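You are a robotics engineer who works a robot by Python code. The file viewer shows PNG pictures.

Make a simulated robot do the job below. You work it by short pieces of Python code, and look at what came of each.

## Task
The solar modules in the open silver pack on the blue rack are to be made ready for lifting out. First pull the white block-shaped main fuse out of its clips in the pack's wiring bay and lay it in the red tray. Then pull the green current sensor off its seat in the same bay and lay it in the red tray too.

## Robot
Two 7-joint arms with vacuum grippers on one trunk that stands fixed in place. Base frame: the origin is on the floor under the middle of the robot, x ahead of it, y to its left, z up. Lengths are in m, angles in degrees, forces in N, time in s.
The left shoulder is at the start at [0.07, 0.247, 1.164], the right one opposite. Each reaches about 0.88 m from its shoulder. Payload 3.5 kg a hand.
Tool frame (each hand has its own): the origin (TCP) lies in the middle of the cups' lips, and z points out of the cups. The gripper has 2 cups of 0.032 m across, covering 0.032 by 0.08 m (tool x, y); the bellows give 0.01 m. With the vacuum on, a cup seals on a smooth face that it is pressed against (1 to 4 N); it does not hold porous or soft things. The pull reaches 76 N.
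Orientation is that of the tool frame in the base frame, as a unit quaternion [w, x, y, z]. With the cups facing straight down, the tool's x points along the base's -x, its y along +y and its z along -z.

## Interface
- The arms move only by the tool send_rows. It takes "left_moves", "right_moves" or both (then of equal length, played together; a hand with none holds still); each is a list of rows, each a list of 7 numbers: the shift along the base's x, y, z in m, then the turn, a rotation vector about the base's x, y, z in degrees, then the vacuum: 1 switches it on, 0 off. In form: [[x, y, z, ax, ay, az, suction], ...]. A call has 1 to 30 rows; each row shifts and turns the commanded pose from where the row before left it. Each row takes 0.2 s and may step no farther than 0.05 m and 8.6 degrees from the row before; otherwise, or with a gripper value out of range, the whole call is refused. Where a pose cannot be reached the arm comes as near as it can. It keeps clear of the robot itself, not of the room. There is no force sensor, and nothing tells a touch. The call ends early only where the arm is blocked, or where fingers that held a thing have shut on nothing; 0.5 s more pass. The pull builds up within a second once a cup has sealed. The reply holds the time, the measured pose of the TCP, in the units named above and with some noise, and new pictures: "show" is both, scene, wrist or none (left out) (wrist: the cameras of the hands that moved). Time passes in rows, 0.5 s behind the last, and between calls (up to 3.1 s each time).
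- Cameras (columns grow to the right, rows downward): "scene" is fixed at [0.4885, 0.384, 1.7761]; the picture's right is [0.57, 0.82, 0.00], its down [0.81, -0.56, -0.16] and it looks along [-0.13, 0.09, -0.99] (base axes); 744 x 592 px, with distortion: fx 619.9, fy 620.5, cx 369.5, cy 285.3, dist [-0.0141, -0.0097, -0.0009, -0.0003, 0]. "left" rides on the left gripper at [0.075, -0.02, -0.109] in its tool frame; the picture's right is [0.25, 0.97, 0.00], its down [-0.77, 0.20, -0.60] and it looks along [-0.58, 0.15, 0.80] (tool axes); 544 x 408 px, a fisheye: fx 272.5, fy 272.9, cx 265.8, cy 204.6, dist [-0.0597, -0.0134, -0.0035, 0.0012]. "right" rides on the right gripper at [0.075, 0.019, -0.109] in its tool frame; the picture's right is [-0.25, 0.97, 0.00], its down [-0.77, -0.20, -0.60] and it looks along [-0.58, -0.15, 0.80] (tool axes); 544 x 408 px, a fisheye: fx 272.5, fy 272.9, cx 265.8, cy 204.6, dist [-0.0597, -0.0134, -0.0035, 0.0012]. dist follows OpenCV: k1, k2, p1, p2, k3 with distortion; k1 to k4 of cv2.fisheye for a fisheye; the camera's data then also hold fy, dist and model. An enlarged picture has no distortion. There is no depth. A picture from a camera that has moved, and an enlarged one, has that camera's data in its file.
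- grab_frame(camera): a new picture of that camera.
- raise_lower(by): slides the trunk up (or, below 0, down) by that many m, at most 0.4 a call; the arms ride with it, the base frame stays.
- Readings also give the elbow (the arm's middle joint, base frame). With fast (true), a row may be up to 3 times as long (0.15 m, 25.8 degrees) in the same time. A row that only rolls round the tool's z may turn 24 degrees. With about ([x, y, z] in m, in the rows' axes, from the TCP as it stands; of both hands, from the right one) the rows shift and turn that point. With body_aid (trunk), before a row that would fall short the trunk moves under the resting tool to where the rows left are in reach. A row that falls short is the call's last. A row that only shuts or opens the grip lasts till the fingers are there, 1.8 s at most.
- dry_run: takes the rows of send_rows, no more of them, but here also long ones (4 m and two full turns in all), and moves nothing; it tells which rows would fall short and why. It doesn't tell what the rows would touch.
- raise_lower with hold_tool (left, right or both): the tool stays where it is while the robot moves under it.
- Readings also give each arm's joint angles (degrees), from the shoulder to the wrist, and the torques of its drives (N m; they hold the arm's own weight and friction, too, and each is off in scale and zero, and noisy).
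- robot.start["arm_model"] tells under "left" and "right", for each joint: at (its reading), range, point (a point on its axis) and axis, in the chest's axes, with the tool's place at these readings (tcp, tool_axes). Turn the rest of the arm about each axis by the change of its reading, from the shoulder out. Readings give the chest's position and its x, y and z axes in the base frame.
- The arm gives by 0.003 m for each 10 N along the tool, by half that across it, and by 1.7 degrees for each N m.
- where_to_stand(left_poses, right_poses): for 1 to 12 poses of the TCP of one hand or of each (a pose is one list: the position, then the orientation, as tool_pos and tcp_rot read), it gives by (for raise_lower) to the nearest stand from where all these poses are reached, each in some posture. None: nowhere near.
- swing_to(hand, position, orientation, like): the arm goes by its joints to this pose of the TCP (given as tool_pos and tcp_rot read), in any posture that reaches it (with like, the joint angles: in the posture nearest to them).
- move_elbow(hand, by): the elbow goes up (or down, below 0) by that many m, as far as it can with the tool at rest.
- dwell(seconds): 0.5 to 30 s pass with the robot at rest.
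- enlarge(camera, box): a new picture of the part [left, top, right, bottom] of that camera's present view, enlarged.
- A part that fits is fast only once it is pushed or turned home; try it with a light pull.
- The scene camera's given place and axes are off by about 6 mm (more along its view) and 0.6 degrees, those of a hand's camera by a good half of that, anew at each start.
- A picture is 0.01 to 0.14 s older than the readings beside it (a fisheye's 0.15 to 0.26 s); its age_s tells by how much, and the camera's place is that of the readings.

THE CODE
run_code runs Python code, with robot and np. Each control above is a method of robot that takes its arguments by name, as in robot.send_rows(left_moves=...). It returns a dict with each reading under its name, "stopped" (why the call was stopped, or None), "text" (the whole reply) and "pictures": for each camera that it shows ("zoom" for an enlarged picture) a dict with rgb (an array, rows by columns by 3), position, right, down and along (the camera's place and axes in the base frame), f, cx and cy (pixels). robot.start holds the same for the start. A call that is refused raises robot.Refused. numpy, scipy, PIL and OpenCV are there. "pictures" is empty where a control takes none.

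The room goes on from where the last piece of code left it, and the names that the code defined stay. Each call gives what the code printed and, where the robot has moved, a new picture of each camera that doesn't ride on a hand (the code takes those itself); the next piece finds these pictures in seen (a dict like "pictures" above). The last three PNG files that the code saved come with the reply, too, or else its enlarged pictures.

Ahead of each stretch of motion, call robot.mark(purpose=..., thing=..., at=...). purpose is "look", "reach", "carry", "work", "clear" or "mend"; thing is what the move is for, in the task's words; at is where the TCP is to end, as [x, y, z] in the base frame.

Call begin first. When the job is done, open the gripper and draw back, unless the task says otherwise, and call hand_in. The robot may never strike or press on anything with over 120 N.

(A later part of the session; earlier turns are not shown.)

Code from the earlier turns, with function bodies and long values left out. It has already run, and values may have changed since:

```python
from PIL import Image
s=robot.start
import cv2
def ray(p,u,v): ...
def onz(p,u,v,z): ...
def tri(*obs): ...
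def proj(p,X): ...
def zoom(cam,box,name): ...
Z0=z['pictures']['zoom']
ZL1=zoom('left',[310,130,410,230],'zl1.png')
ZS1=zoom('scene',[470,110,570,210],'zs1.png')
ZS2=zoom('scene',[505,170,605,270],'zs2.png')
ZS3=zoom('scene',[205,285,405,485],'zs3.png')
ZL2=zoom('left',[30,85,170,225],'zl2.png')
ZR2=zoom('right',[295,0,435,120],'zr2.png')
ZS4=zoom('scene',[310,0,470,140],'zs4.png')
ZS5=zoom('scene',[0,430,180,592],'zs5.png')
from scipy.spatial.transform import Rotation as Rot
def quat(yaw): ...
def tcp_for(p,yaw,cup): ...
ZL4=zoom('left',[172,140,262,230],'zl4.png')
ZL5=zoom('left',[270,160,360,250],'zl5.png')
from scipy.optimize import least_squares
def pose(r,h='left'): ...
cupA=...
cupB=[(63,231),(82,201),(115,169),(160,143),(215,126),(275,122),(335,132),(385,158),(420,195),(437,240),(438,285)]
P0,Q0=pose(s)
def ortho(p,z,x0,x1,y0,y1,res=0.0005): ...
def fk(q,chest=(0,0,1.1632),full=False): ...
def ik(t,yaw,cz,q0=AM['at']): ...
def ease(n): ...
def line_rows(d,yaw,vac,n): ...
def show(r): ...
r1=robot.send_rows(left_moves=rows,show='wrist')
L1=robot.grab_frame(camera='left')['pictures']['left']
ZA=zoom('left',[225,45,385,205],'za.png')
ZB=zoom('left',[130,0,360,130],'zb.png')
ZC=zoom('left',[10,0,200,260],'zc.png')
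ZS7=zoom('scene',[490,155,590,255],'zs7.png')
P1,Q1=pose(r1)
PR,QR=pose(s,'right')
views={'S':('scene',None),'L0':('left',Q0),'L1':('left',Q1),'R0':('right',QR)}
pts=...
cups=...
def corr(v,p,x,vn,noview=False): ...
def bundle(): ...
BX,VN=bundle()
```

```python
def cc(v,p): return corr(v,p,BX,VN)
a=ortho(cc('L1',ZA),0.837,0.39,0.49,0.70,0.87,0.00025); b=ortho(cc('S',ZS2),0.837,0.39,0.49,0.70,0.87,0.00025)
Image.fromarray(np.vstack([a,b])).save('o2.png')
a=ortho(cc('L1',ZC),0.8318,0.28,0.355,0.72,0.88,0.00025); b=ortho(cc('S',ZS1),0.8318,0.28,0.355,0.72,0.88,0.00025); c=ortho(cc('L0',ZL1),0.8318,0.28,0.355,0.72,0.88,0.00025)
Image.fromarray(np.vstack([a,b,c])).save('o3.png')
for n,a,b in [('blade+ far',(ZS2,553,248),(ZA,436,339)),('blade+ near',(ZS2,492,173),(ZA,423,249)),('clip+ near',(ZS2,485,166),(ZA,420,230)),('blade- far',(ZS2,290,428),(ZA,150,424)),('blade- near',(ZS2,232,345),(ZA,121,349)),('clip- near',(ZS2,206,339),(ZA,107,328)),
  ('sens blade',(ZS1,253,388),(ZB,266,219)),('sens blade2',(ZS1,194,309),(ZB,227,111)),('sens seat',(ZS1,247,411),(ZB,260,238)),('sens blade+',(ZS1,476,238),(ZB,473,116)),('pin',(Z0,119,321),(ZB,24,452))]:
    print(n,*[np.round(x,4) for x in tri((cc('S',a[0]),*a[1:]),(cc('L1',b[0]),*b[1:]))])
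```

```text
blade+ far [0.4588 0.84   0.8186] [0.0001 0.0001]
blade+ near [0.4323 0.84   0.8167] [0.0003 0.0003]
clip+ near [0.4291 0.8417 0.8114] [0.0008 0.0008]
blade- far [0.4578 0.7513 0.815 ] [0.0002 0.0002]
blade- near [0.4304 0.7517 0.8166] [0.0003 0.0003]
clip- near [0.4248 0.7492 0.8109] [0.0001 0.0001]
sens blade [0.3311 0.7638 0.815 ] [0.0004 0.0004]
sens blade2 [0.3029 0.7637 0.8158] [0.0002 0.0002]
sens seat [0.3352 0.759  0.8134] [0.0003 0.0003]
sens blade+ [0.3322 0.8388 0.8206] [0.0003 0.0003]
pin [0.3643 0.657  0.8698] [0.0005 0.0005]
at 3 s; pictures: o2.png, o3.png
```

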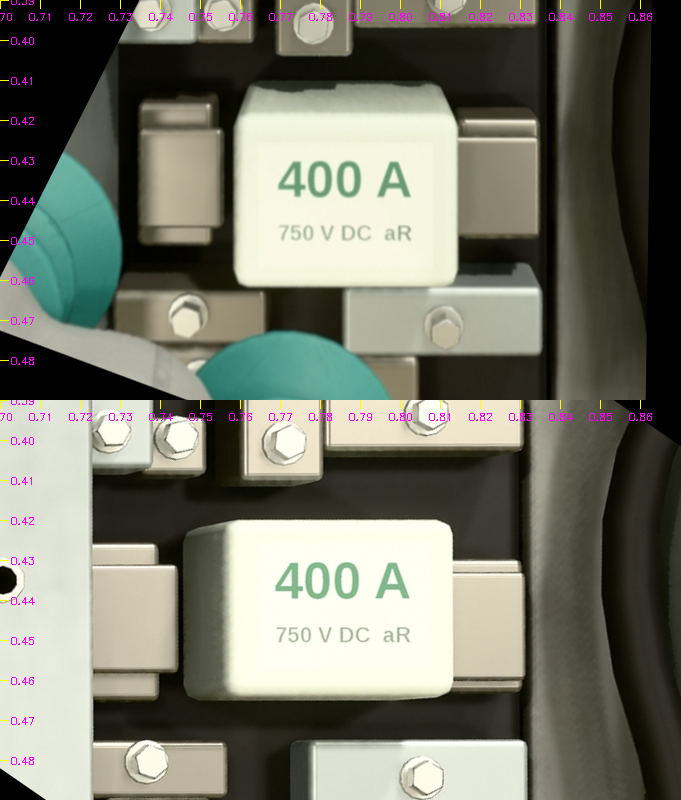

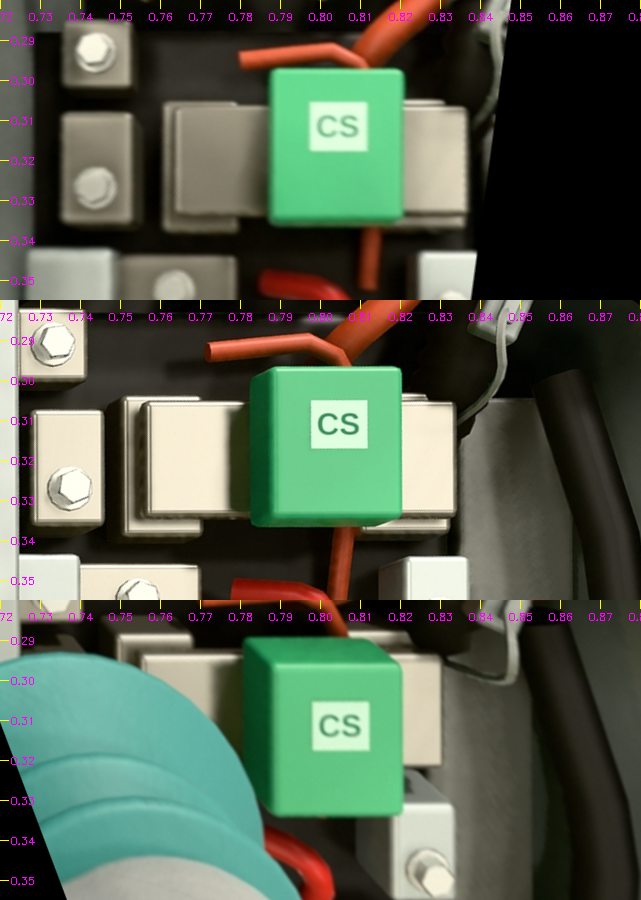

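```python
F=np.array([0.4408,0.786,0.837]); C=np.array([0.3157,0.8043,0.8318])
G=tcp_for(F,-35,1)+[0,0,-0.004]
d=G-P1
exy=np.array([0,0.3,0.75,1,1,1,1,1]); ez=np.array([0,0.12,0.38,0.63,0.81,0.91,0.965,1])
rows=[[float(d[0]*a),float(d[1]*a),float(d[2]*b),0,0,0,1 if i>=5 else 0] for i,(a,b) in enumerate(zip(np.diff(exy),np.diff(ez)))]
rows+=[[0,0,0,0,0,0,1]]*2
robot.mark(purpose='reach',thing='white block-shaped main fuse',at=[float(x) for x in G])
r2=robot.send_rows(left_moves=rows); print(r2['text']); show(r2); print(G)
L2=robot.grab_frame(camera='left')['pictures']['left']; Image.fromarray(L2['rgb']).save('l2.png')
ZD=zoom('left',[170,100,400,300],'zd.png')
```

```text
time_s: 4.5
left_tool_pos: [0.4274, 0.7685, 0.8353]
left_tcp_rot: [0.001, 0.3, 0.954, 0.008]
left_joint angles: [104.1, 48.9, -36.9, 47.2, -38.1, -45.3, -59.7]
left_joint torques: [1.27, -0.91, -0.93, 2.81, 0.59, 0.3, -0.19]
left_elbow: [0.2873, 0.5291, 1.1923]
right_tool_pos: [0.4484, 0.0905, 1.1186]
right_tcp_rot: [0.0, 0.0, 1.0, 0.001]
right_joint angles: [139.1, -10.1, 66.2, 85.4, 59.2, -50.5, 9.4]
right_joint torques: [13.8, 8.64, 3.87, -6.37, 0.05, 0.01, 0.14]
right_elbow: [0.3095, -0.1553, 1.4172]
left joints allow a turn about the tool's z of: [140.0, -320.0]
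trunk travel left (down, up): [-0.659, 0.181]
chest position: [-0.0005, -0.0008, 1.1621]
chest axes: [[1.0, 0.0, 0.0005], [0.0, 1.0, 0.0009], [-0.0005, -0.0009, 1.0]]
t 4.5 stopped None
pos [0.4274 0.7685 0.8353] rot [  0.93  -0.12 -34.91]
q [104.1, 48.9, -36.9, 47.2, -38.1, -45.3, -59.7] tau [1.27, -0.91, -0.93, 2.81, 0.59, 0.3, -0.19] chest [-0.0005, -0.0008, 1.1621]
[0.42703417 0.76634035 0.833     ]
zd.png (544, 544, 3) 552.3 218.4 284.6
at 5 s; pictures: scene, l2.png, zd.png
```

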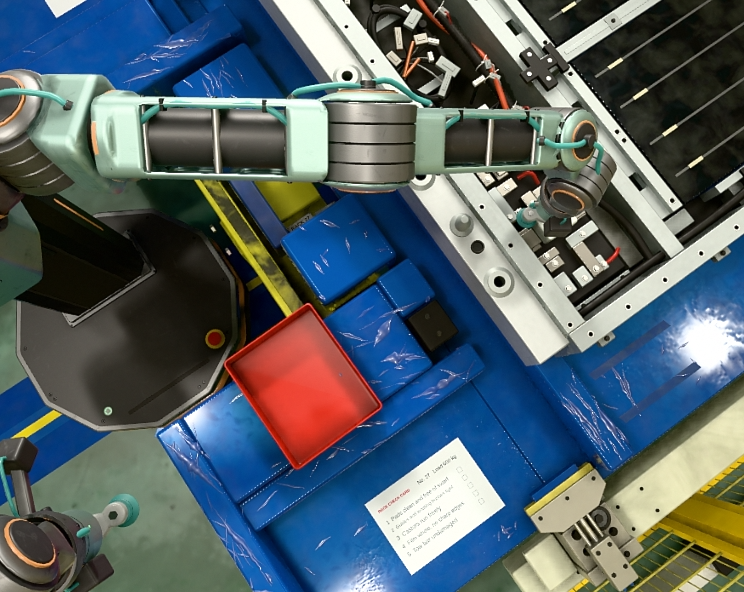

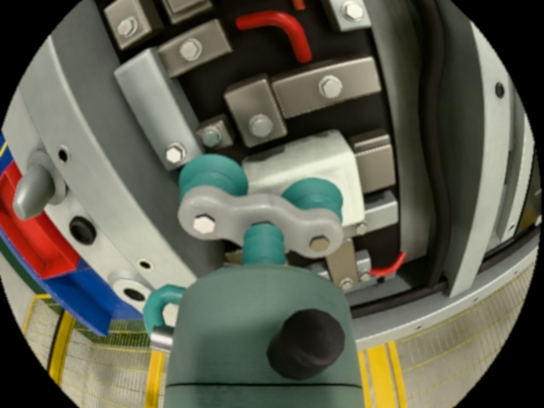

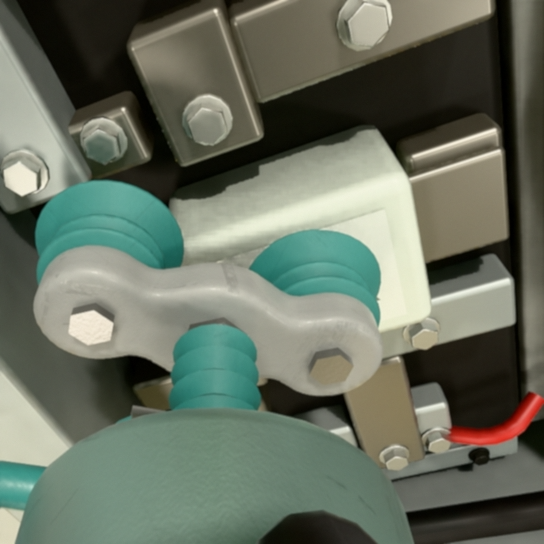

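```python
def JT(r,cup=1):
    tcp,Rt,pts_,axs=fk(r['left_joint angles'],r['chest position'],True)
    c=tcp+Rt.apply([0,0.024*cup,0]); return np.array([np.cross(a,c-p) for p,a in zip(pts_,axs)])
def force(r,ref):
    dt=np.array(r['left_joint torques'])-np.array(ref['left_joint torques']); W=np.array([1,1,1,1,4,4,4.])
    return np.linalg.lstsq(JT(r)*W[:,None],-dt*W,rcond=None)[0]
print(force(r2,r1)); print(np.round(JT(r2),3))
P2,Q2=pose(r2); views['L2']=('left',Q2)
for n,a in [('b7',(208,120)),('b6',(366,23)),('b9',(22,175)),('b10',(424,334))]:
    print(n,*[np.round(x,4) for x in tri((cc('L2',ZD),*a),*[(cc(v,p),u,w) for v,p,u,w in pts[n]])])
Image.fromarray(ortho(cc('L2',ZD),0.837,0.39,0.49,0.70,0.87,0.00025)).save('o4.png')
```

```text
[-2.30718929 -8.01824851 41.07694468]
[[ 0.33  -0.     0.371]
 [-0.525  0.279 -0.132]
 [ 0.336 -0.27  -0.066]
 [-0.302 -0.197 -0.269]
 [-0.102  0.202  0.01 ]
 [ 0.172  0.079  0.023]
 [-0.02   0.014  0.   ]]
b7 [0.3992 0.7777 0.8206] [0.001  0.0004 0.0007]
b6 [0.3918 0.8145 0.8196] [0.001  0.0004 0.0008]
b9 [0.3959 0.7333 0.8217] [0.0009 0.0002 0.0007]
b10 [0.4844 0.8145 0.8173] [0.0006 0.0003 0.0006]
at 5 s; pictures: o4.png
```

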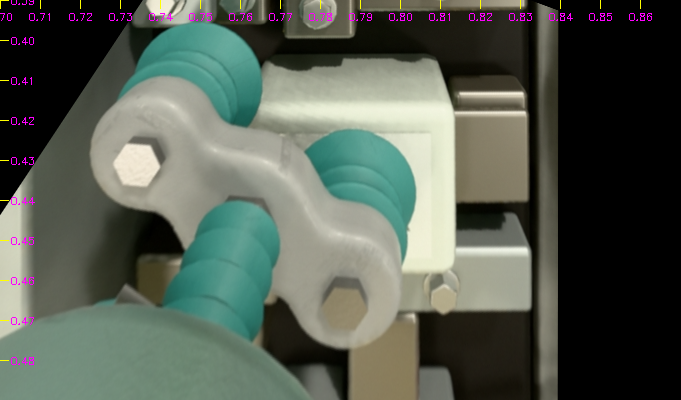

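```python
dz=[0.002,0.003,0.003,0.003,0.003,0.004,0.005,0.008,0.013,0.016,0.012,0.005]
rows=[[0,0,z_,0,0,0,1] for z_ in dz]
cmd=G+[0,0,sum(dz)]
robot.mark(purpose='work',thing='white block-shaped main fuse',at=[float(x) for x in cmd])
r3=robot.send_rows(left_moves=rows); show(r3); print(cmd,force(r3,r1))
L3=robot.grab_frame(camera='left')['pictures']['left']; Image.fromarray(L3['rgb']).save('l3.png')
ZE=zoom('left',[170,100,400,300],'ze.png')
ZS8=zoom('scene',[490,155,610,275],'zs8.png')
```

```text
t 7.6 stopped None
pos [0.427  0.7674 0.9101] rot [  0.35   0.12 -35.02]
q [116.7, 45.9, -46.2, 52.0, -40.8, -50.2, -59.2] tau [0.29, -1.15, 0.99, 5.02, -0.57, -1.36, -0.16] chest [0.0004, 0.0005, 1.1638]
[0.42703417 0.76634035 0.91      ] [ 1.61103483  2.30381533 37.44245235]
ze.png (544, 544, 3) 552.3 218.4 284.6
zs8.png (590, 744, 3) 3041.6 -515.9 640.2
at 8 s; pictures: scene, l3.png, ze.png, zs8.png
```

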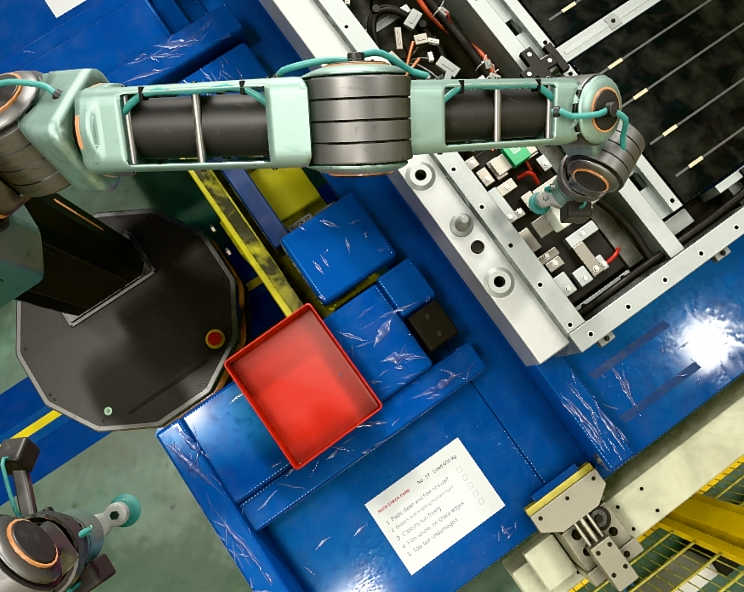

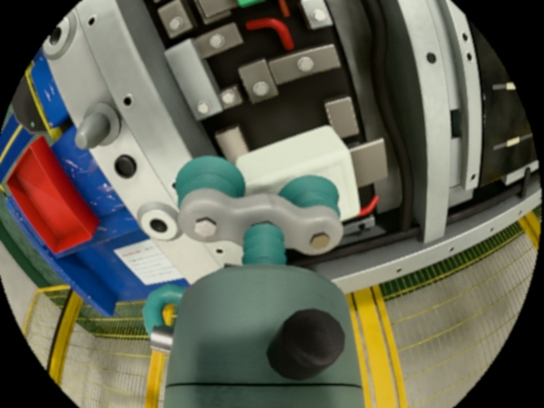

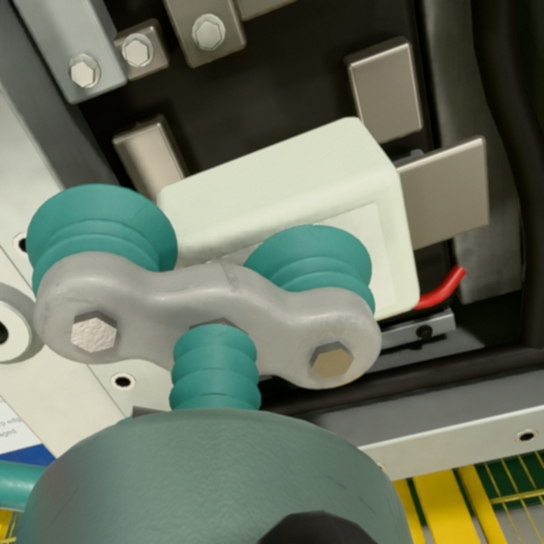

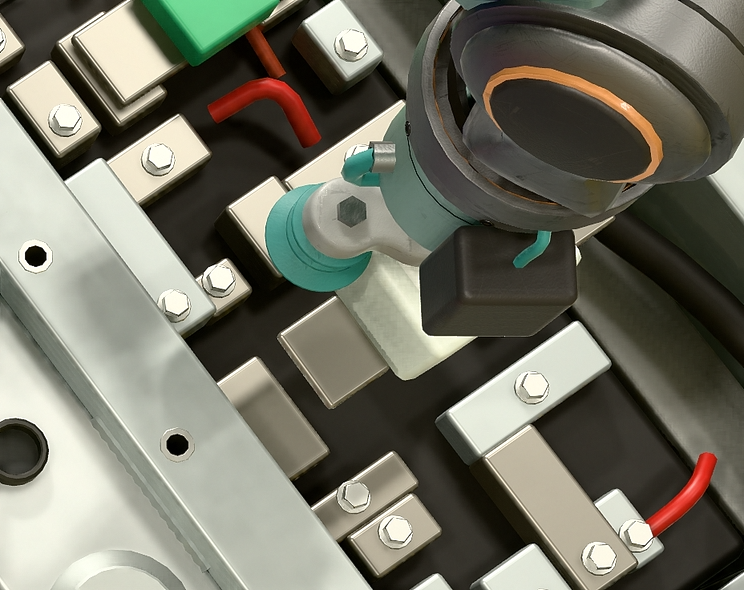

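```python
from scipy.interpolate import CubicSpline, BPoly
def bez_rows(ctrl,yaw,vac,n):
    ctrl=np.array(ctrl,float); B=BPoly(ctrl[:,None,:],[0,1]); tt=np.linspace(0,1,400); X=B(tt)
    sl=np.r_[0,np.cumsum(np.linalg.norm(np.diff(X,axis=0),axis=1))]; e=ease(n)
    W=B(np.interp(e*sl[-1],sl,tt))
    return [[*map(float,d),0,0,float(yaw*k),vac] for d,k in zip(np.diff(W,axis=0),np.diff(e))],W
TF=tcp_for([0.465,0.308,0.713],-35,1)
H2=TF+[0,0,0.055]
rows,W=bez_rows([cmd,cmd+[0.005,-0.10,0.04],[H2[0],H2[1]+0.03,0.98],H2],0,1,21)
print(np.round(W,3)); d=robot.dry_run(left_moves=rows+[[0,0,-0.058,0,0,0,1]]); print({k:v for k,v in d.items()})
```

```text
[[0.427 0.766 0.91 ]
 [0.427 0.763 0.911]
 [0.428 0.755 0.914]
 [0.428 0.74  0.919]
 [0.429 0.72  0.924]
 [0.431 0.694 0.929]
 [0.432 0.664 0.933]
 [0.434 0.629 0.937]
 [0.436 0.592 0.938]
 [0.438 0.552 0.938]
 [0.441 0.511 0.935]
 [0.443 0.469 0.928]
 [0.445 0.429 0.918]
 [0.447 0.392 0.903]
 [0.448 0.36  0.884]
 [0.45  0.333 0.861]
 [0.45  0.314 0.838]
 [0.451 0.302 0.815]
 [0.451 0.294 0.795]
 [0.451 0.29  0.78 ]
 [0.451 0.289 0.771]
 [0.451 0.288 0.768]]
{'stopped': None, 'text': 'every row is in reach', 'every row is in reach': '', 'pictures': {}}
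at 8 s; pictures: scene
```

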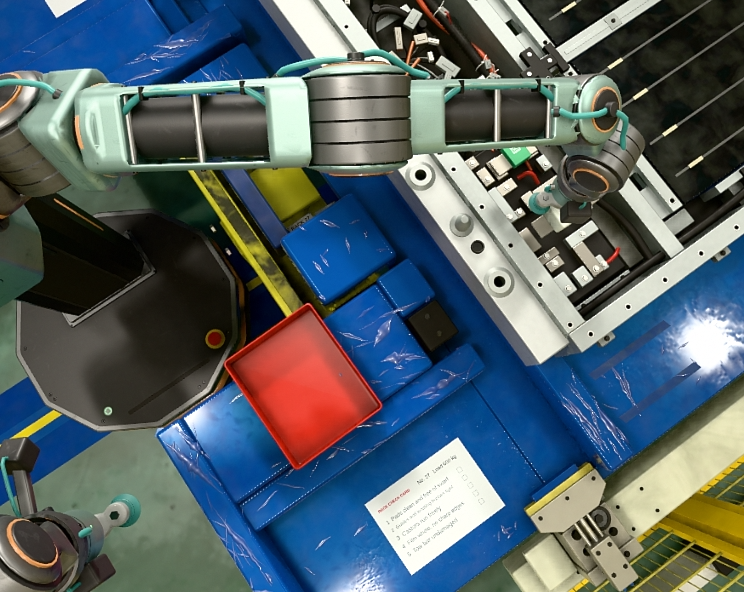

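```python
robot.mark(purpose='carry',thing='white block-shaped main fuse',at=[float(x) for x in TF])
r4=robot.send_rows(left_moves=rows); show(r4); print(r4['left_elbow'],r4['right_tool_pos']); cmd=H2.copy(); print(cmd)
L4=robot.grab_frame(camera='left')['pictures']['left']; Image.fromarray(L4['rgb']).save('l4.png')
ZF=zoom('left',[170,100,400,300],'zf.png')
ZS9=zoom('scene',[205,285,405,485],'zs9.png')
```

```text
t 12.4 stopped None
pos [0.4523 0.2896 0.768 ] rot [  0.     0.23 -35.02]
q [112.1, -11.3, -21.1, 112.0, -23.6, -1.8, -32.1] tau [4.12, -0.89, 3.77, 2.0, -1.26, -0.94, -0.16] chest [0.0004, 0.0001, 1.1638]
[0.4091, 0.1865, 1.268] [0.4494, 0.0908, 1.1185]
[0.45123417 0.28834035 0.768     ]
zf.png (544, 544, 3) 552.3 218.4 284.6
zs9.png (590, 744, 3) 1824.6 562.3 0.6
at 12 s; pictures: scene, l4.png, zf.png, zs9.png
```

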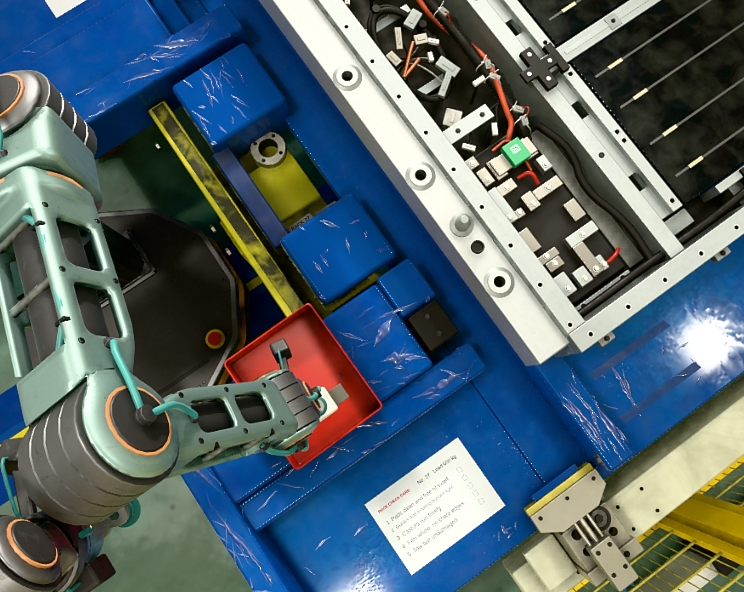

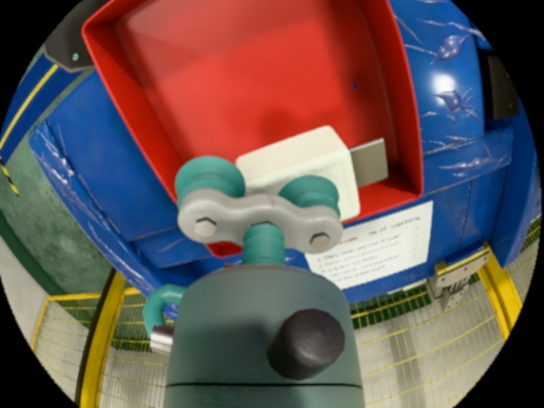

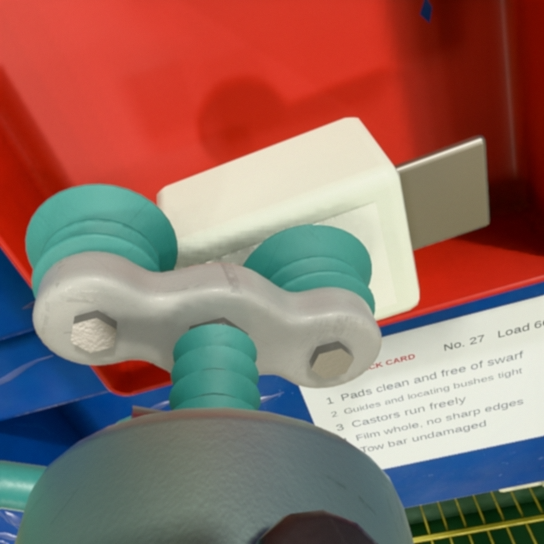

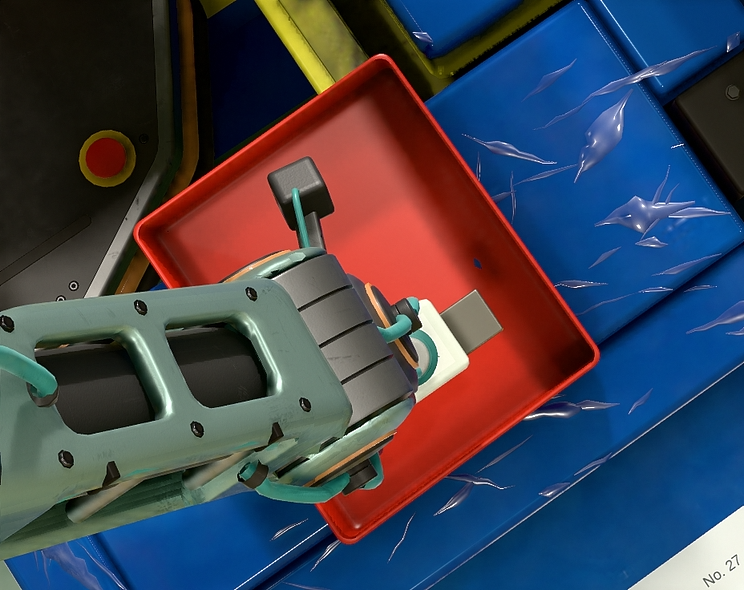

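```python
P4,Q4=pose(r4); views['L4']=('left',Q4)
print('speck',tri((cc('L4',ZF),427,10),*[(cc(v,p),u,w) for v,p,u,w in pts['speck']]))
print('speck2',tri((cc('L4',ZF),427,10),(cc('S',ZS9),477,264)))
print('blade near',tri((cc('L4',ZF),485,138),(cc('S',ZS9),475,289)),'far',tri((cc('L4',ZF),489,223),(cc('S',ZS9),503,330)))
print('body far',tri((cc('L4',ZF),419,305),(cc('S',ZS9),469,364)))
print(r4['right_joint torques'],r3['right_joint torques'])
ZS10=zoom('scene',[0,380,220,592],'zs10.png')
Image.fromarray(robot.grab_frame(camera='right')['pictures']['right']['rgb']).save('r4.png')
ZG=zoom('left',[60,0,440,230],'zg.png')
```

```text
speck (array([0.44205861, 0.36694442, 0.67791663]), [0.0021418029186375358, 0.0006366154319431104, 0.0006099089070174159, 0.0011245573472798373])
speck2 (array([0.44225829, 0.3672715 , 0.67120358]), [3.6068769871180635e-05, 3.606876987118147e-05])
blade near (array([0.45603166, 0.35930687, 0.74033315]), [0.00027115771279894406, 0.0002711577127990322]) far (array([0.48364292, 0.35936258, 0.73816729]), [0.0002666315852001622, 0.00026663158520018077])
body far (array([0.48824202, 0.33384241, 0.75826191]), [0.0005572923302789044, 0.0005572923302788639])
[13.44, 8.18, 3.44, -6.42, 0.0, -0.01, 0.16] [13.44, 9.03, 4.37, -5.92, -0.06, 0.02, 0.1]
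zs10.png (590, 744, 3) 1693.6 1080.4 -259.1
zg.png (544, 544, 3) 161.1 345.4 345.4
at 12 s; pictures: zs10.png, r4.png, zg.png
```

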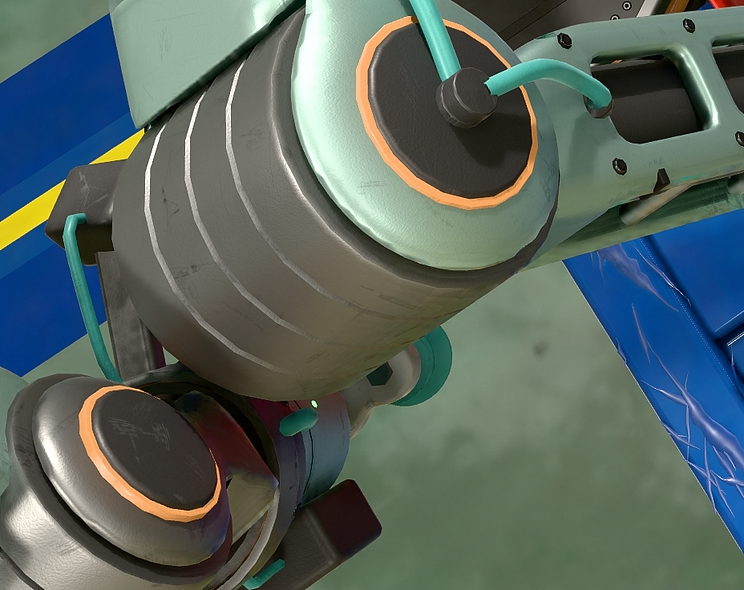

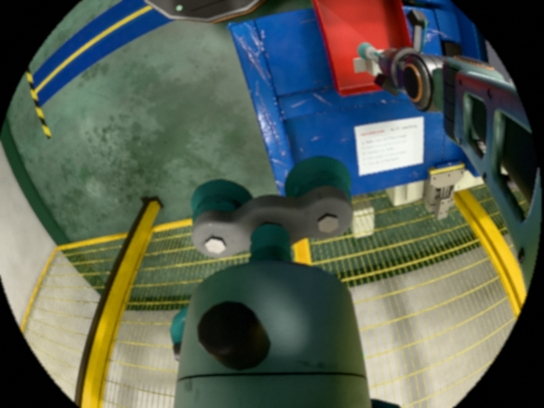

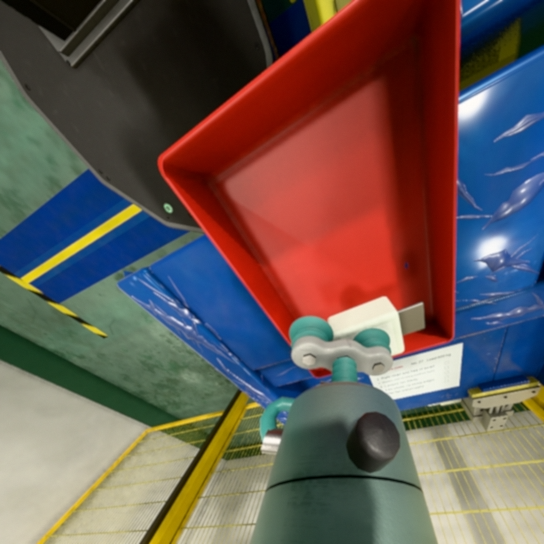

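```python
ZR5=zoom('right',[335,25,425,105],'zr5.png')
pts['speck'].append(('L4',ZF,427,10)); pts['tll'].append(('L4',ZG,162,161)); pts['thh'].append(('L4',ZG,453,338))
pts['xbn']=[('L4',ZF,485,138),('S',ZS9,475,289)]; pts['xbf']=[('L4',ZF,489,223),('S',ZS9,503,330)]
BX,VN=bundle()
# near bottom edge of the fuse as it sat in its clips (face x=0.4198)
for p,v,uv in [(ZD,'L2',(372,127)),(ZA,'L1',(312,235))]:
    o,d=ray(cc(v,p),*uv); print(o+d*(0.4198-o[0])/d[0])
```

```text
zr5.png (544, 544, 3) 855.3 -236.2 880.8
cs [0.311  0.8049 0.8314] [0.5 0.9] [-0.1 -0. ] [-0.2 -0.8]
bb1 [0.2309 0.7989 0.8255] [ 0. -0.] [-0. -0.]
bb2 [0.2313 0.7495 0.8243] [-0.7  0.7] [1.  0.4]
b3 [0.2864 0.74   0.8143] [-0.7 -0.9] [-0.1  0.3] [0.5 0.5]
b4 [0.3581 0.8372 0.819 ] [ 0.6 -0.6] [-0.7 -0.3] [-0.3  0. ]
h1 [0.2861 0.6958 0.8498] [-0.  -0.4] [-0. -0.] [0.  0.2]
h0 [0.2115 0.6958 0.8495] [-0.3  0.2] [0.2 0.1]
h2 [0.3611 0.696  0.8502] [-0.1 -0.1] [0.1 0.1]
b5 [0.3525 0.7616 0.8142] [-0.1 -0.1] [0.1 0.1]
b6 [0.3921 0.8146 0.8207] [1.1 0.1] [-0.9 -0.5]
b7 [0.3994 0.7778 0.8212] [0.4 0.1] [-0.3 -0.2]
b8 [0.3971 0.7526 0.8168] [-0.3 -0.1] [0.2 0.2]
b9 [0.3961 0.7335 0.8214] [0.8 0.4] [-0.7 -0.5]
b10 [0.4843 0.8142 0.8183] [ 0. -0.] [-0. -0.]
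b11 [0.4802 0.7433 0.8192] [0.3 0. ] [-0.3 -0.1]
b12 [0.3251 0.7414 0.8221] [-0.4 -0.5] [0.3 0.6]
f0a [0.4343 0.7801 0.8371] [0.4 0. ] [-0.3 -0.2]
f0b [0.4344 0.7871 0.838 ] [0.3 0. ] [-0.3 -0.1]
fD [0.4489 0.7865 0.8355] [-0.3  0. ] [0.3 0.1]
speck [0.4414 0.3669 0.6755] [-0.7 -0.3] [ 0.4 -0.5] [-0.6  0.1] [0.5 0.3]
tll [0.3144 0.2175 0.7202] [-2.8 -3.2] [ 0.4 -2. ] [2.4 1.2] [-1.7  1.6] [1.  2.5]
thl [0.529  0.2209 0.7195] [-0.8 -0.4] [-0.9  1.1] [ 0.1 -0.9] [3.5 1.1]
thh [0.526  0.3945 0.7199] [-0.6 -0.1] [2.  1.6] [-0.1 -1.1] [-1.1  1.5]
xbn [0.4556 0.359  0.7419] [ 0.2 -0.2] [-0.3  0.6]
xbf [0.4831 0.3591 0.7394] [ 0.2 -0.1] [-0.3  0.4]
cup L0 0.00024
cup L0 0.0002
cup S 0.00068
cup S 0.00082
cup S 0.00125
[ 0.0001 -0.001   0.0021  0.0113 -0.0016  0.0026 -0.0027  0.      0.0038
 -0.0042 -0.002  -0.0024 -0.0016 -0.0009  0.0022  0.0038 -0.002   0.0014
  0.0004 -0.0006  0.      0.0001  0.      0.001  -0.     -0.0004 -0.0003
 -0.0004 -0.0002 -0.0016  0.0012  0.0002  0.     -0.     -0.     -0.0003
 -0.0001 -0.0001 -0.      0.      0.      0.      0.      0.      0.0001
  0.0002  0.      0.0006 -0.0005  0.0004]
{'cs': [0.0004, 0.0005, 0.0013], 'f0a': [0.0004, 0.0005, 0.0013], 'speck': [0.0007, 0.0006, 0.0019]}
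[0.4198     0.81327134 0.80537248]
[0.4198     0.81275129 0.81034134]
at 12 s; pictures: zr5.png
```

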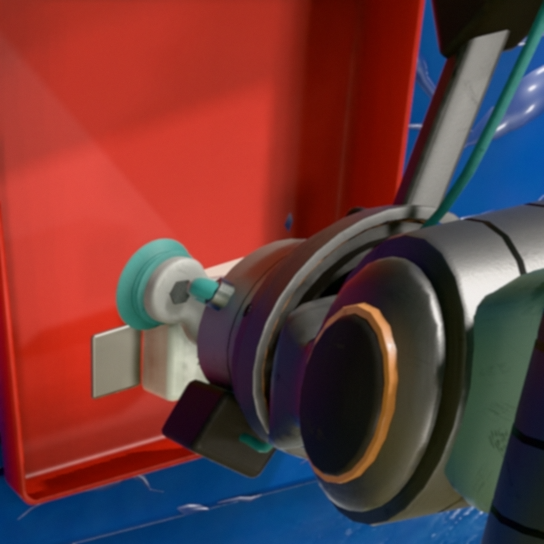

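```python
M={'pn':onz(cc('L1',ZA),423,249,0.8165),'pf':onz(cc('L1',ZA),436,340,0.8165),'mn':onz(cc('L1',ZA),54,372,0.8165),'mf':onz(cc('L1',ZA),88,446,0.8165),'lab':onz(cc('L1',ZA),319,291,0.837)}
print(M)
ob=[('pn','L4',ZF,485,138),('pf','L4',ZF,489,223),('lab','L4',ZF,375,204),('pn','S',ZS9,475,289),('pf','S',ZS9,503,330),('mn','R0',ZR5,92,334),('mf','R0',ZR5,93,398)]
def ff(x): return np.concatenate([proj(cc(v,p),Rot.from_rotvec(x[3:]).apply(M[n]-F)+x[:3])-[u,w] for n,v,p,u,w in ob])
r=least_squares(ff,[0.465,0.308,0.768,0,0,0]); print(r.x[:3],np.degrees(r.x[3:]),np.round(r.fun,1))
Rf=Rot.from_rotvec(r.x[3:])
for uv in [(345,118),(250,153),(170,184)]:
    o,d=ray(cc('L4',ZF),*uv); o=Rf.inv().apply(o-r.x[:3]); d=Rf.inv().apply(d); X=o+d*(-0.020-o[0])/d[0]; print(X,Rf.apply(X)+r.x[:3])
```

```text
{'pn': array([0.43212253, 0.83982217, 0.8165    ]), 'pf': array([0.45999254, 0.84048578, 0.8165    ]), 'mn': array([0.42958741, 0.72990981, 0.8165    ]), 'mf': array([0.45700426, 0.72980552, 0.8165    ]), 'lab': array([0.4254365 , 0.80785143, 0.837     ])}
[0.46643738 0.30576255 0.76321727] [-2.16973989  4.65248068  0.42378741] [-1.5 -0.3  1.6 -0.2  0.2  0.4 -0.6  1.   0.7  0.4  0.4  0.1 -0.3 -1.1]
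[-0.02        0.02431868 -0.03357922] [0.44356852 0.32866616 0.73048499]
[-0.02       -0.0020216  -0.03368643] [0.44379488 0.30234139 0.73136644]
[-0.02       -0.02560144 -0.03295732] [0.4440643  0.27880688 0.73297729]
at 12 s; pictures: none, as the robot has not moved
```

```python
TF=np.array([H2[0],H2[1],0.7105])
ez=np.array([0,0.05,0.22,0.48,0.72,0.88,0.96,1])
rows=[[0,0,float((TF[2]-H2[2])*k),0,0,0,1] for k in np.diff(ez)]
rr=[[0,-0.09*k,0,0,0,0,0] for k in (0.12,0.25,0.28,0.2,0.1,0.05,0)]
print(robot.dry_run(left_moves=rows,right_moves=rr)['text'])
robot.mark(purpose='carry',thing='white block-shaped main fuse',at=[float(x) for x in TF])
r5=robot.send_rows(left_moves=rows,right_moves=rr); show(r5); cmd=TF.copy(); print(r5['left_elbow'],r5['right_tool_pos'])
ZH=zoom('left',[170,100,400,300],'zh.png')
ZS11=zoom('scene',[205,285,405,485],'zs11.png')
```

```text
every row is in reach
t 14.9 stopped None
pos [0.4523 0.2888 0.7139] rot [  0.82  -0.12 -35.17]
q [103.8, -10.1, -19.8, 106.1, -21.0, 1.6, -30.8] tau [2.5, -0.47, 2.24, 1.1, -0.43, -0.63, -0.06] chest [-0.0008, -0.0002, 1.1627]
[0.4166, 0.1959, 1.2195] [0.4489, 0.0022, 1.1185]
zh.png (544, 544, 3) 552.3 218.4 284.6
zs11.png (590, 744, 3) 1824.6 562.3 0.6
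at 15 s; pictures: scene, zh.png, zs11.png
```

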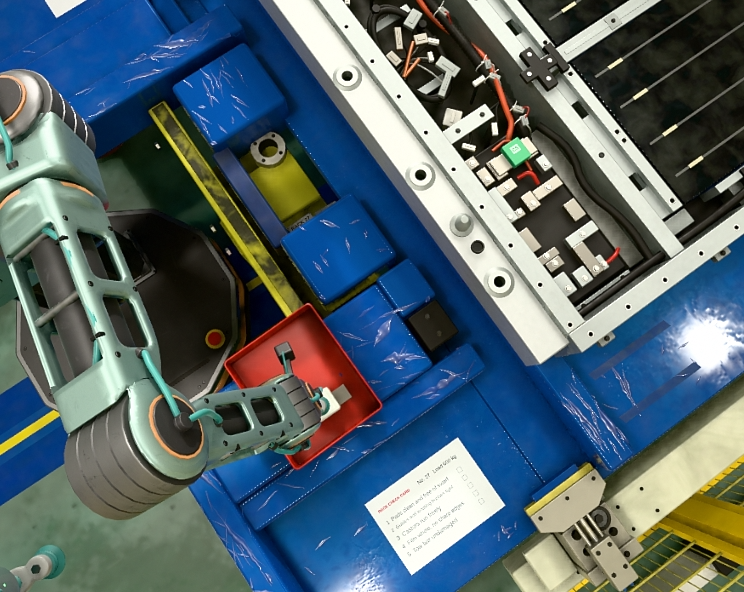

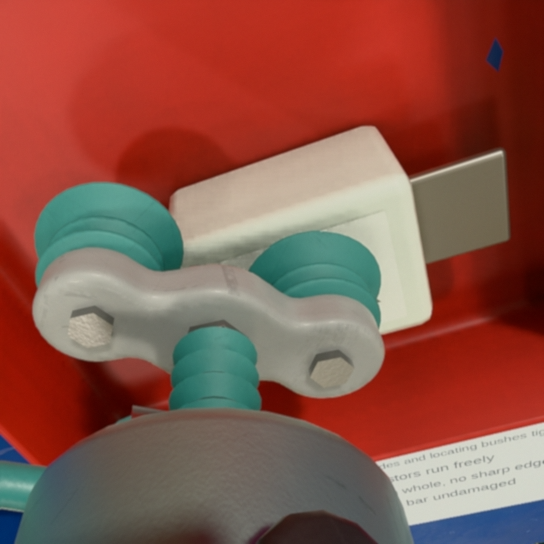

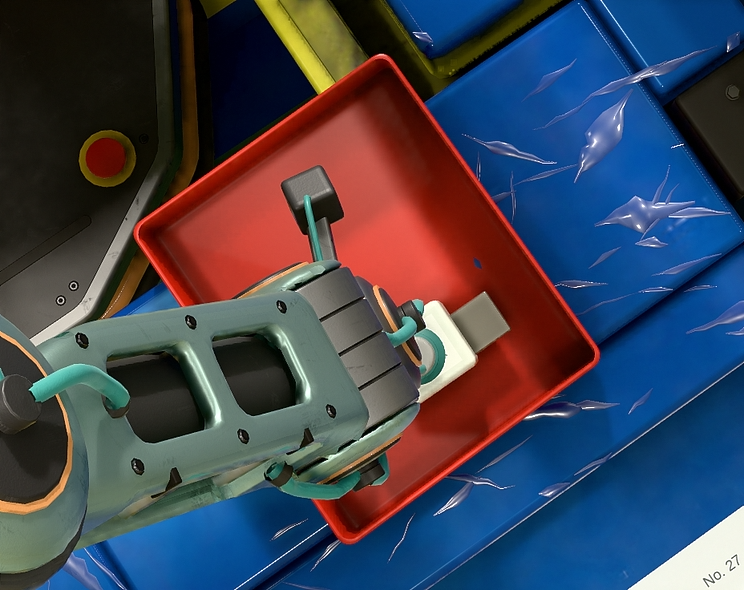

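```python
dz=[0,0,0.001,0.004,0.012,0.02,0.02,0.01]
rows=[[0,0,z_,0,0,0,0] for z_ in dz]; cmd=cmd+[0,0,sum(dz)]
robot.mark(purpose='clear',thing='white block-shaped main fuse',at=[float(x) for x in cmd])
r6=robot.send_rows(left_moves=rows); show(r6); print(cmd)
ZI=zoom('left',[170,60,400,260],'zi.png')
ZS12=zoom('scene',[470,110,570,210],'zs12.png')
GS=tcp_for(C,0,1); H3=GS+[0,0,0.065]
rows,W=bez_rows([cmd,cmd+[-0.01,0.05,0.17],H3+[0.03,-0.20,0.09],H3],35,0,20)
print(np.round(W,3),np.linalg.norm(np.diff(W,axis=0),axis=1).max()); print(robot.dry_run(left_moves=rows+[[0,0,-0.07,0,0,0,0]])['text'])
```

```text
t 17.3 stopped None
pos [0.4521 0.2883 0.7787] rot [  0.12  -0.12 -35.17]
q [114.0, -11.2, -20.6, 113.2, -23.1, -2.2, -32.7] tau [17.55, -0.95, -3.06, -1.67, -0.16, -0.14, -0.12] chest [-0.0005, 0.001, 1.1627]
[0.45123417 0.28834035 0.7775    ]
zi.png (544, 544, 3) 512.3 217.2 388.6
zs12.png (590, 744, 3) 3649.4 -515.9 1033.0
[[0.451 0.288 0.778]
 [0.451 0.289 0.781]
 [0.45  0.293 0.791]
 [0.448 0.3   0.807]
 [0.445 0.311 0.828]
 [0.44  0.328 0.852]
 [0.432 0.352 0.876]
 [0.422 0.383 0.898]
 [0.41  0.419 0.916]
 [0.397 0.46  0.93 ]
 [0.383 0.503 0.939]
 [0.37  0.546 0.943]
 [0.358 0.589 0.943]
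 [0.347 0.63  0.94 ]
 [0.338 0.668 0.933]
 [0.33  0.701 0.925]
 [0.325 0.729 0.917]
 [0.32  0.751 0.909]
 [0.318 0.767 0.902]
 [0.316 0.777 0.898]
 [0.316 0.78  0.897]] 0.04579697338723911
every row is in reach
at 17 s; pictures: scene, zi.png, zs12.png
```

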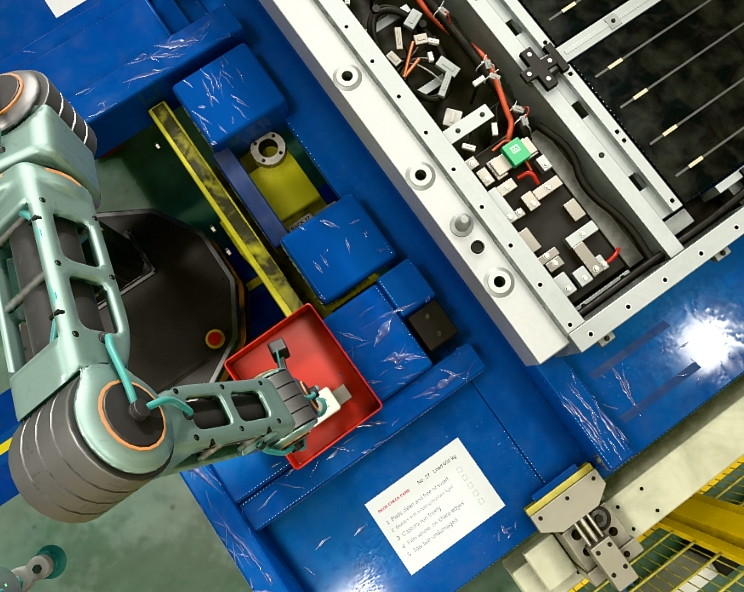

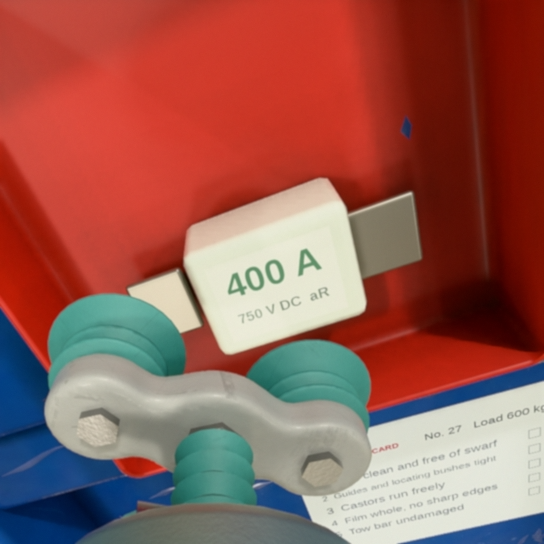

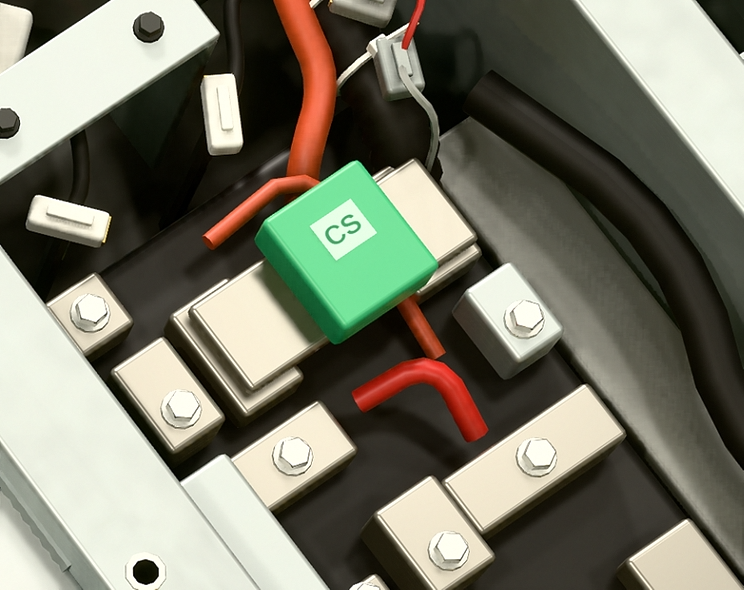

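```python
robot.mark(purpose='reach',thing='green current sensor',at=[float(x) for x in GS])
r7=robot.send_rows(left_moves=rows); show(r7); cmd=H3.copy(); print(cmd)
P7,Q7=pose(r7); views['L7']=('left',Q7)
L7=robot.grab_frame(camera='left')['pictures']['left']; Image.fromarray(L7['rgb']).save('l7.png')
ZJ=zoom('left',[250,100,370,220],'zj.png')
ZK=zoom('left',[130,40,390,240],'zk.png')
```

```text
t 21.8 stopped None
pos [0.3177 0.7821 0.8973] rot [-0.11  0.    0.11]
q [129.9, 48.8, -55.2, 70.4, -28.9, -42.7, -45.6] tau [10.58, -14.29, -2.7, -6.08, -0.08, 0.01, -0.2] chest [0.0, 0.0003, 1.1635]
[0.3157 0.7803 0.8968]
zj.png (544, 544, 3) 1095.2 67.2 477.9
zk.png (544, 544, 3) 420.7 287.8 415.4
at 22 s; pictures: scene, l7.png, zj.png, zk.png
```

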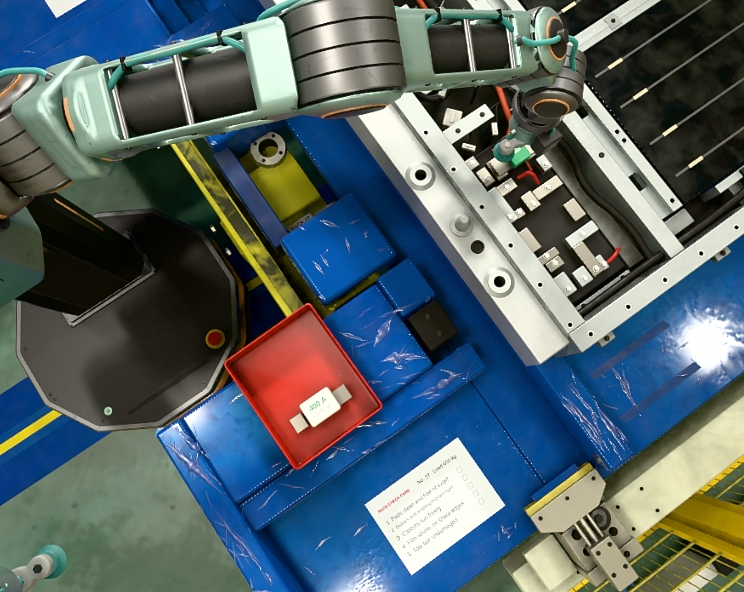

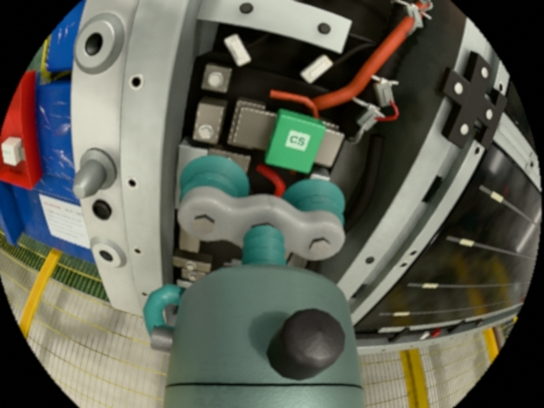

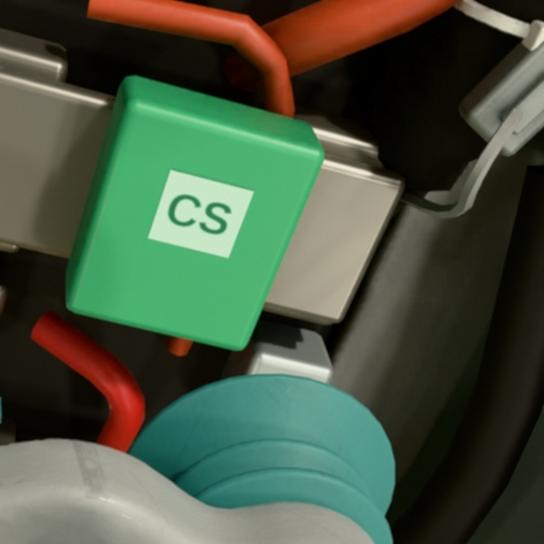

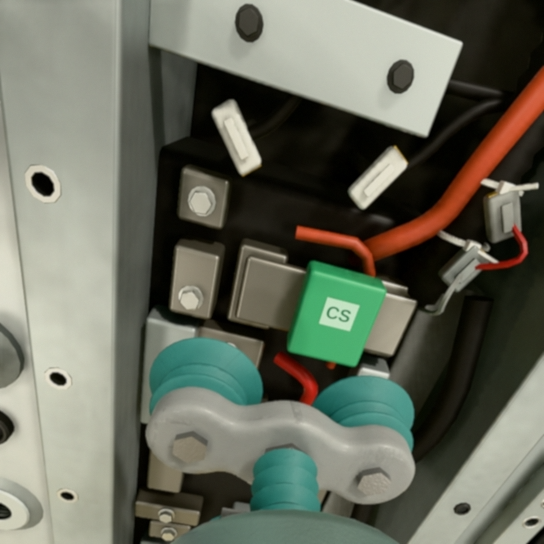

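```python
pts['cs'].append(('L7',ZJ,200.5,214.5)); pts['h1'].append(('L7',ZK,43,183)); pts['h2'].append(('L7',ZK,58,378))
pts['b3'].append(('L7',ZK,200,202)); pts['b12'].append(('L7',ZK,189,300)); pts['bb1'].append(('L7',ZK,401,77)); pts['bb2'].append(('L7',ZK,248,23))
BX,VN=bundle()
a=ortho(cc('L7',ZJ),0.8315,0.29,0.345,0.775,0.835,0.000125); b=ortho(cc('S',ZS12),0.8315,0.29,0.345,0.775,0.835,0.000125)
for im in (a,b): cv2.circle(im,(int((C[1]-0.775)/0.000125),int((C[0]-0.29)/0.000125)),128,(255,0,0),1)
Image.fromarray(np.hstack([a,b])).save('o5.png')
rq=robot.grab_frame(camera='left'); print(rq['text'],rq['pictures']['left']['position'],L7['position'],ZJ['position'],P7+Q7.apply([0.075,-0.02,-0.109]))
```

```text
cs [0.3112 0.804  0.8321] [0.8 1.2] [ 0.2 -0.3] [-0.4 -0.9] [-0.1  0.1]
bb1 [0.2312 0.7977 0.8266] [0.  0.1] [0.2 0. ] [-0.1 -0.1]
bb2 [0.2315 0.7479 0.8264] [-2. -0.] [0.3 0.9] [1.1 0.6]
b3 [0.2868 0.7391 0.8153] [-0.3 -0.5] [-0.2  0.4] [-0.3  0.7] [ 1.  -0.4]
b4 [0.3581 0.836  0.82  ] [ 0.5 -0.6] [-0.5 -0.3] [-0.4  0.2]
h1 [0.2863 0.6951 0.8506] [ 0.  -0.3] [-0.2 -0.2] [-0.7  0.2] [0.5 0.3]
h0 [0.2118 0.695  0.8506] [-0.2  0.2] [0.1 0.1]
h2 [0.3611 0.6953 0.8508] [-0.2  0. ] [-0.4  0.2] [0.7 0.3]
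b5 [0.3525 0.7608 0.8147] [0. 0.] [-0. -0.]
b6 [0.392  0.8137 0.8212] [1.  0.1] [-0.8 -0.4]
b7 [0.3993 0.777  0.8217] [0.4 0.1] [-0.3 -0.2]
b8 [0.3971 0.7518 0.8173] [-0.3 -0.1] [0.2 0.2]
b9 [0.3961 0.7328 0.8219] [0.8 0.4] [-0.7 -0.6]
b10 [0.4841 0.8134 0.8186] [-0.2  0. ] [0.2 0.1]
b11 [0.48   0.7427 0.8196] [0.2 0. ] [-0.2 -0.1]
b12 [0.3253 0.7405 0.823 ] [-0.1 -0.4] [-0.2  0.7] [ 0.4 -0.3]
f0a [0.4342 0.7794 0.8374] [0.3 0. ] [-0.3 -0.1]
f0b [0.4343 0.7864 0.8383] [0.2 0. ] [-0.2 -0.1]
fD [0.4487 0.7858 0.8358] [-0.5  0. ] [0.5 0.2]
speck [0.4415 0.3662 0.6764] [-0.6 -0.3] [ 0.3 -1. ] [-0.6  0. ] [0.5 0.5]
tll [0.3149 0.2171 0.7208] [-2. -3.] [ 0.5 -2.3] [2.4 1.4] [-0.5  1.2] [-0.1  2.5]
thl [0.5291 0.2205 0.721 ] [-0.8 -0.5] [-1.1  0.9] [ 0.2 -0.7] [3.6 0.9]
thh [0.5261 0.3939 0.7206] [-0.6 -0.1] [2.  1.1] [-0.1 -1.1] [-0.9  1.8]
xbn [0.4556 0.3585 0.7422] [ 0.1 -0.1] [-0.2  0.4]
xbf [0.4831 0.3587 0.7396] [ 0.1 -0.1] [-0.1  0.2]
cup L0 0.00033
cup L0 0.00022
cup S 0.0007
cup S 0.00077
cup S 0.00117
[-0.0001  0.0012  0.0025  0.0087 -0.0019  0.0031 -0.0027  0.0001  0.0041
 -0.0035 -0.0039 -0.0025 -0.0018 -0.001   0.0022  0.004  -0.0022  0.0012
  0.0003 -0.0007  0.0001  0.      0.      0.0004 -0.0002 -0.001  -0.0004
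 -0.0007  0.     -0.0029  0.0018  0.0005  0.     -0.     -0.     -0.0003
 -0.0002 -0.0001  0.      0.      0.      0.     -0.      0.      0.0001
  0.0001  0.      0.0005 -0.0006  0.0002  0.0001  0.0006 -0.0001  0.0024
 -0.0003  0.0006]
{'cs': [0.0003, 0.0004, 0.0011], 'f0a': [0.0004, 0.0004, 0.0013], 'speck': [0.0007, 0.0006, 0.0019]}
taken [0.2417 0.7622 1.0046] [0.2417 0.7622 1.0046] [0.2417 0.7622 1.0046] [0.24273993 0.76216808 1.00633993]
at 22 s; pictures: o5.png
```

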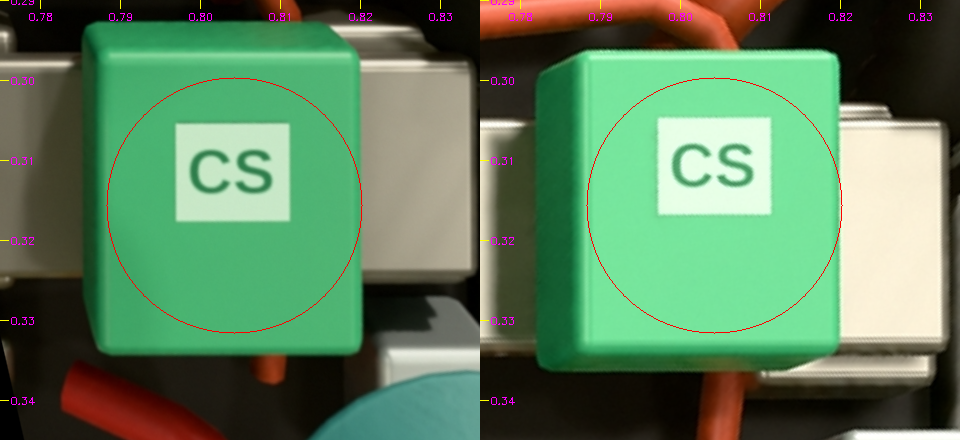

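```python
C=np.array([0.3150,0.8035,0.832]); cmd=np.array([0.3171,0.7817,0.897])
G2=tcp_for(C,0,1)+[0,0,-0.0035]; d=G2-cmd
exy=np.array([0,0.3,0.75,1,1,1,1,1]); ez=np.array([0,0.12,0.38,0.63,0.81,0.91,0.965,1])
rows=[[float(d[0]*a),float(d[1]*a),float(d[2]*b),0,0,0,1 if i>=5 else 0] for i,(a,b) in enumerate(zip(np.diff(exy),np.diff(ez)))]
rows+=[[0,0,0,0,0,0,1]]*2
robot.mark(purpose='reach',thing='green current sensor',at=[float(x) for x in G2])
r8=robot.send_rows(left_moves=rows); show(r8); cmd=G2.copy(); print(G2,force(r8,r7))
P8,Q8=pose(r8); views['L8']=('left',Q8)
ZM=zoom('left',[170,100,400,300],'zm.png')
Image.fromarray(ortho(cc('L8',ZM),0.832,0.27,0.355,0.72,0.86,0.00025)).save('o6.png')
```

```text
t 23.7 stopped None
pos [0.315  0.7803 0.8304] rot [1.03 0.23 0.  ]
q [119.5, 52.2, -46.9, 68.3, -26.7, -36.6, -46.1] tau [0.35, -0.48, 2.91, 4.59, -0.65, -0.54, -0.16] chest [0.0009, -0.0005, 1.1624]
[0.315  0.7795 0.8285] [-0.9967918  -2.12173882 48.27141049]
zm.png (544, 544, 3) 552.3 218.4 284.6
at 24 s; pictures: scene, zm.png, o6.png
```

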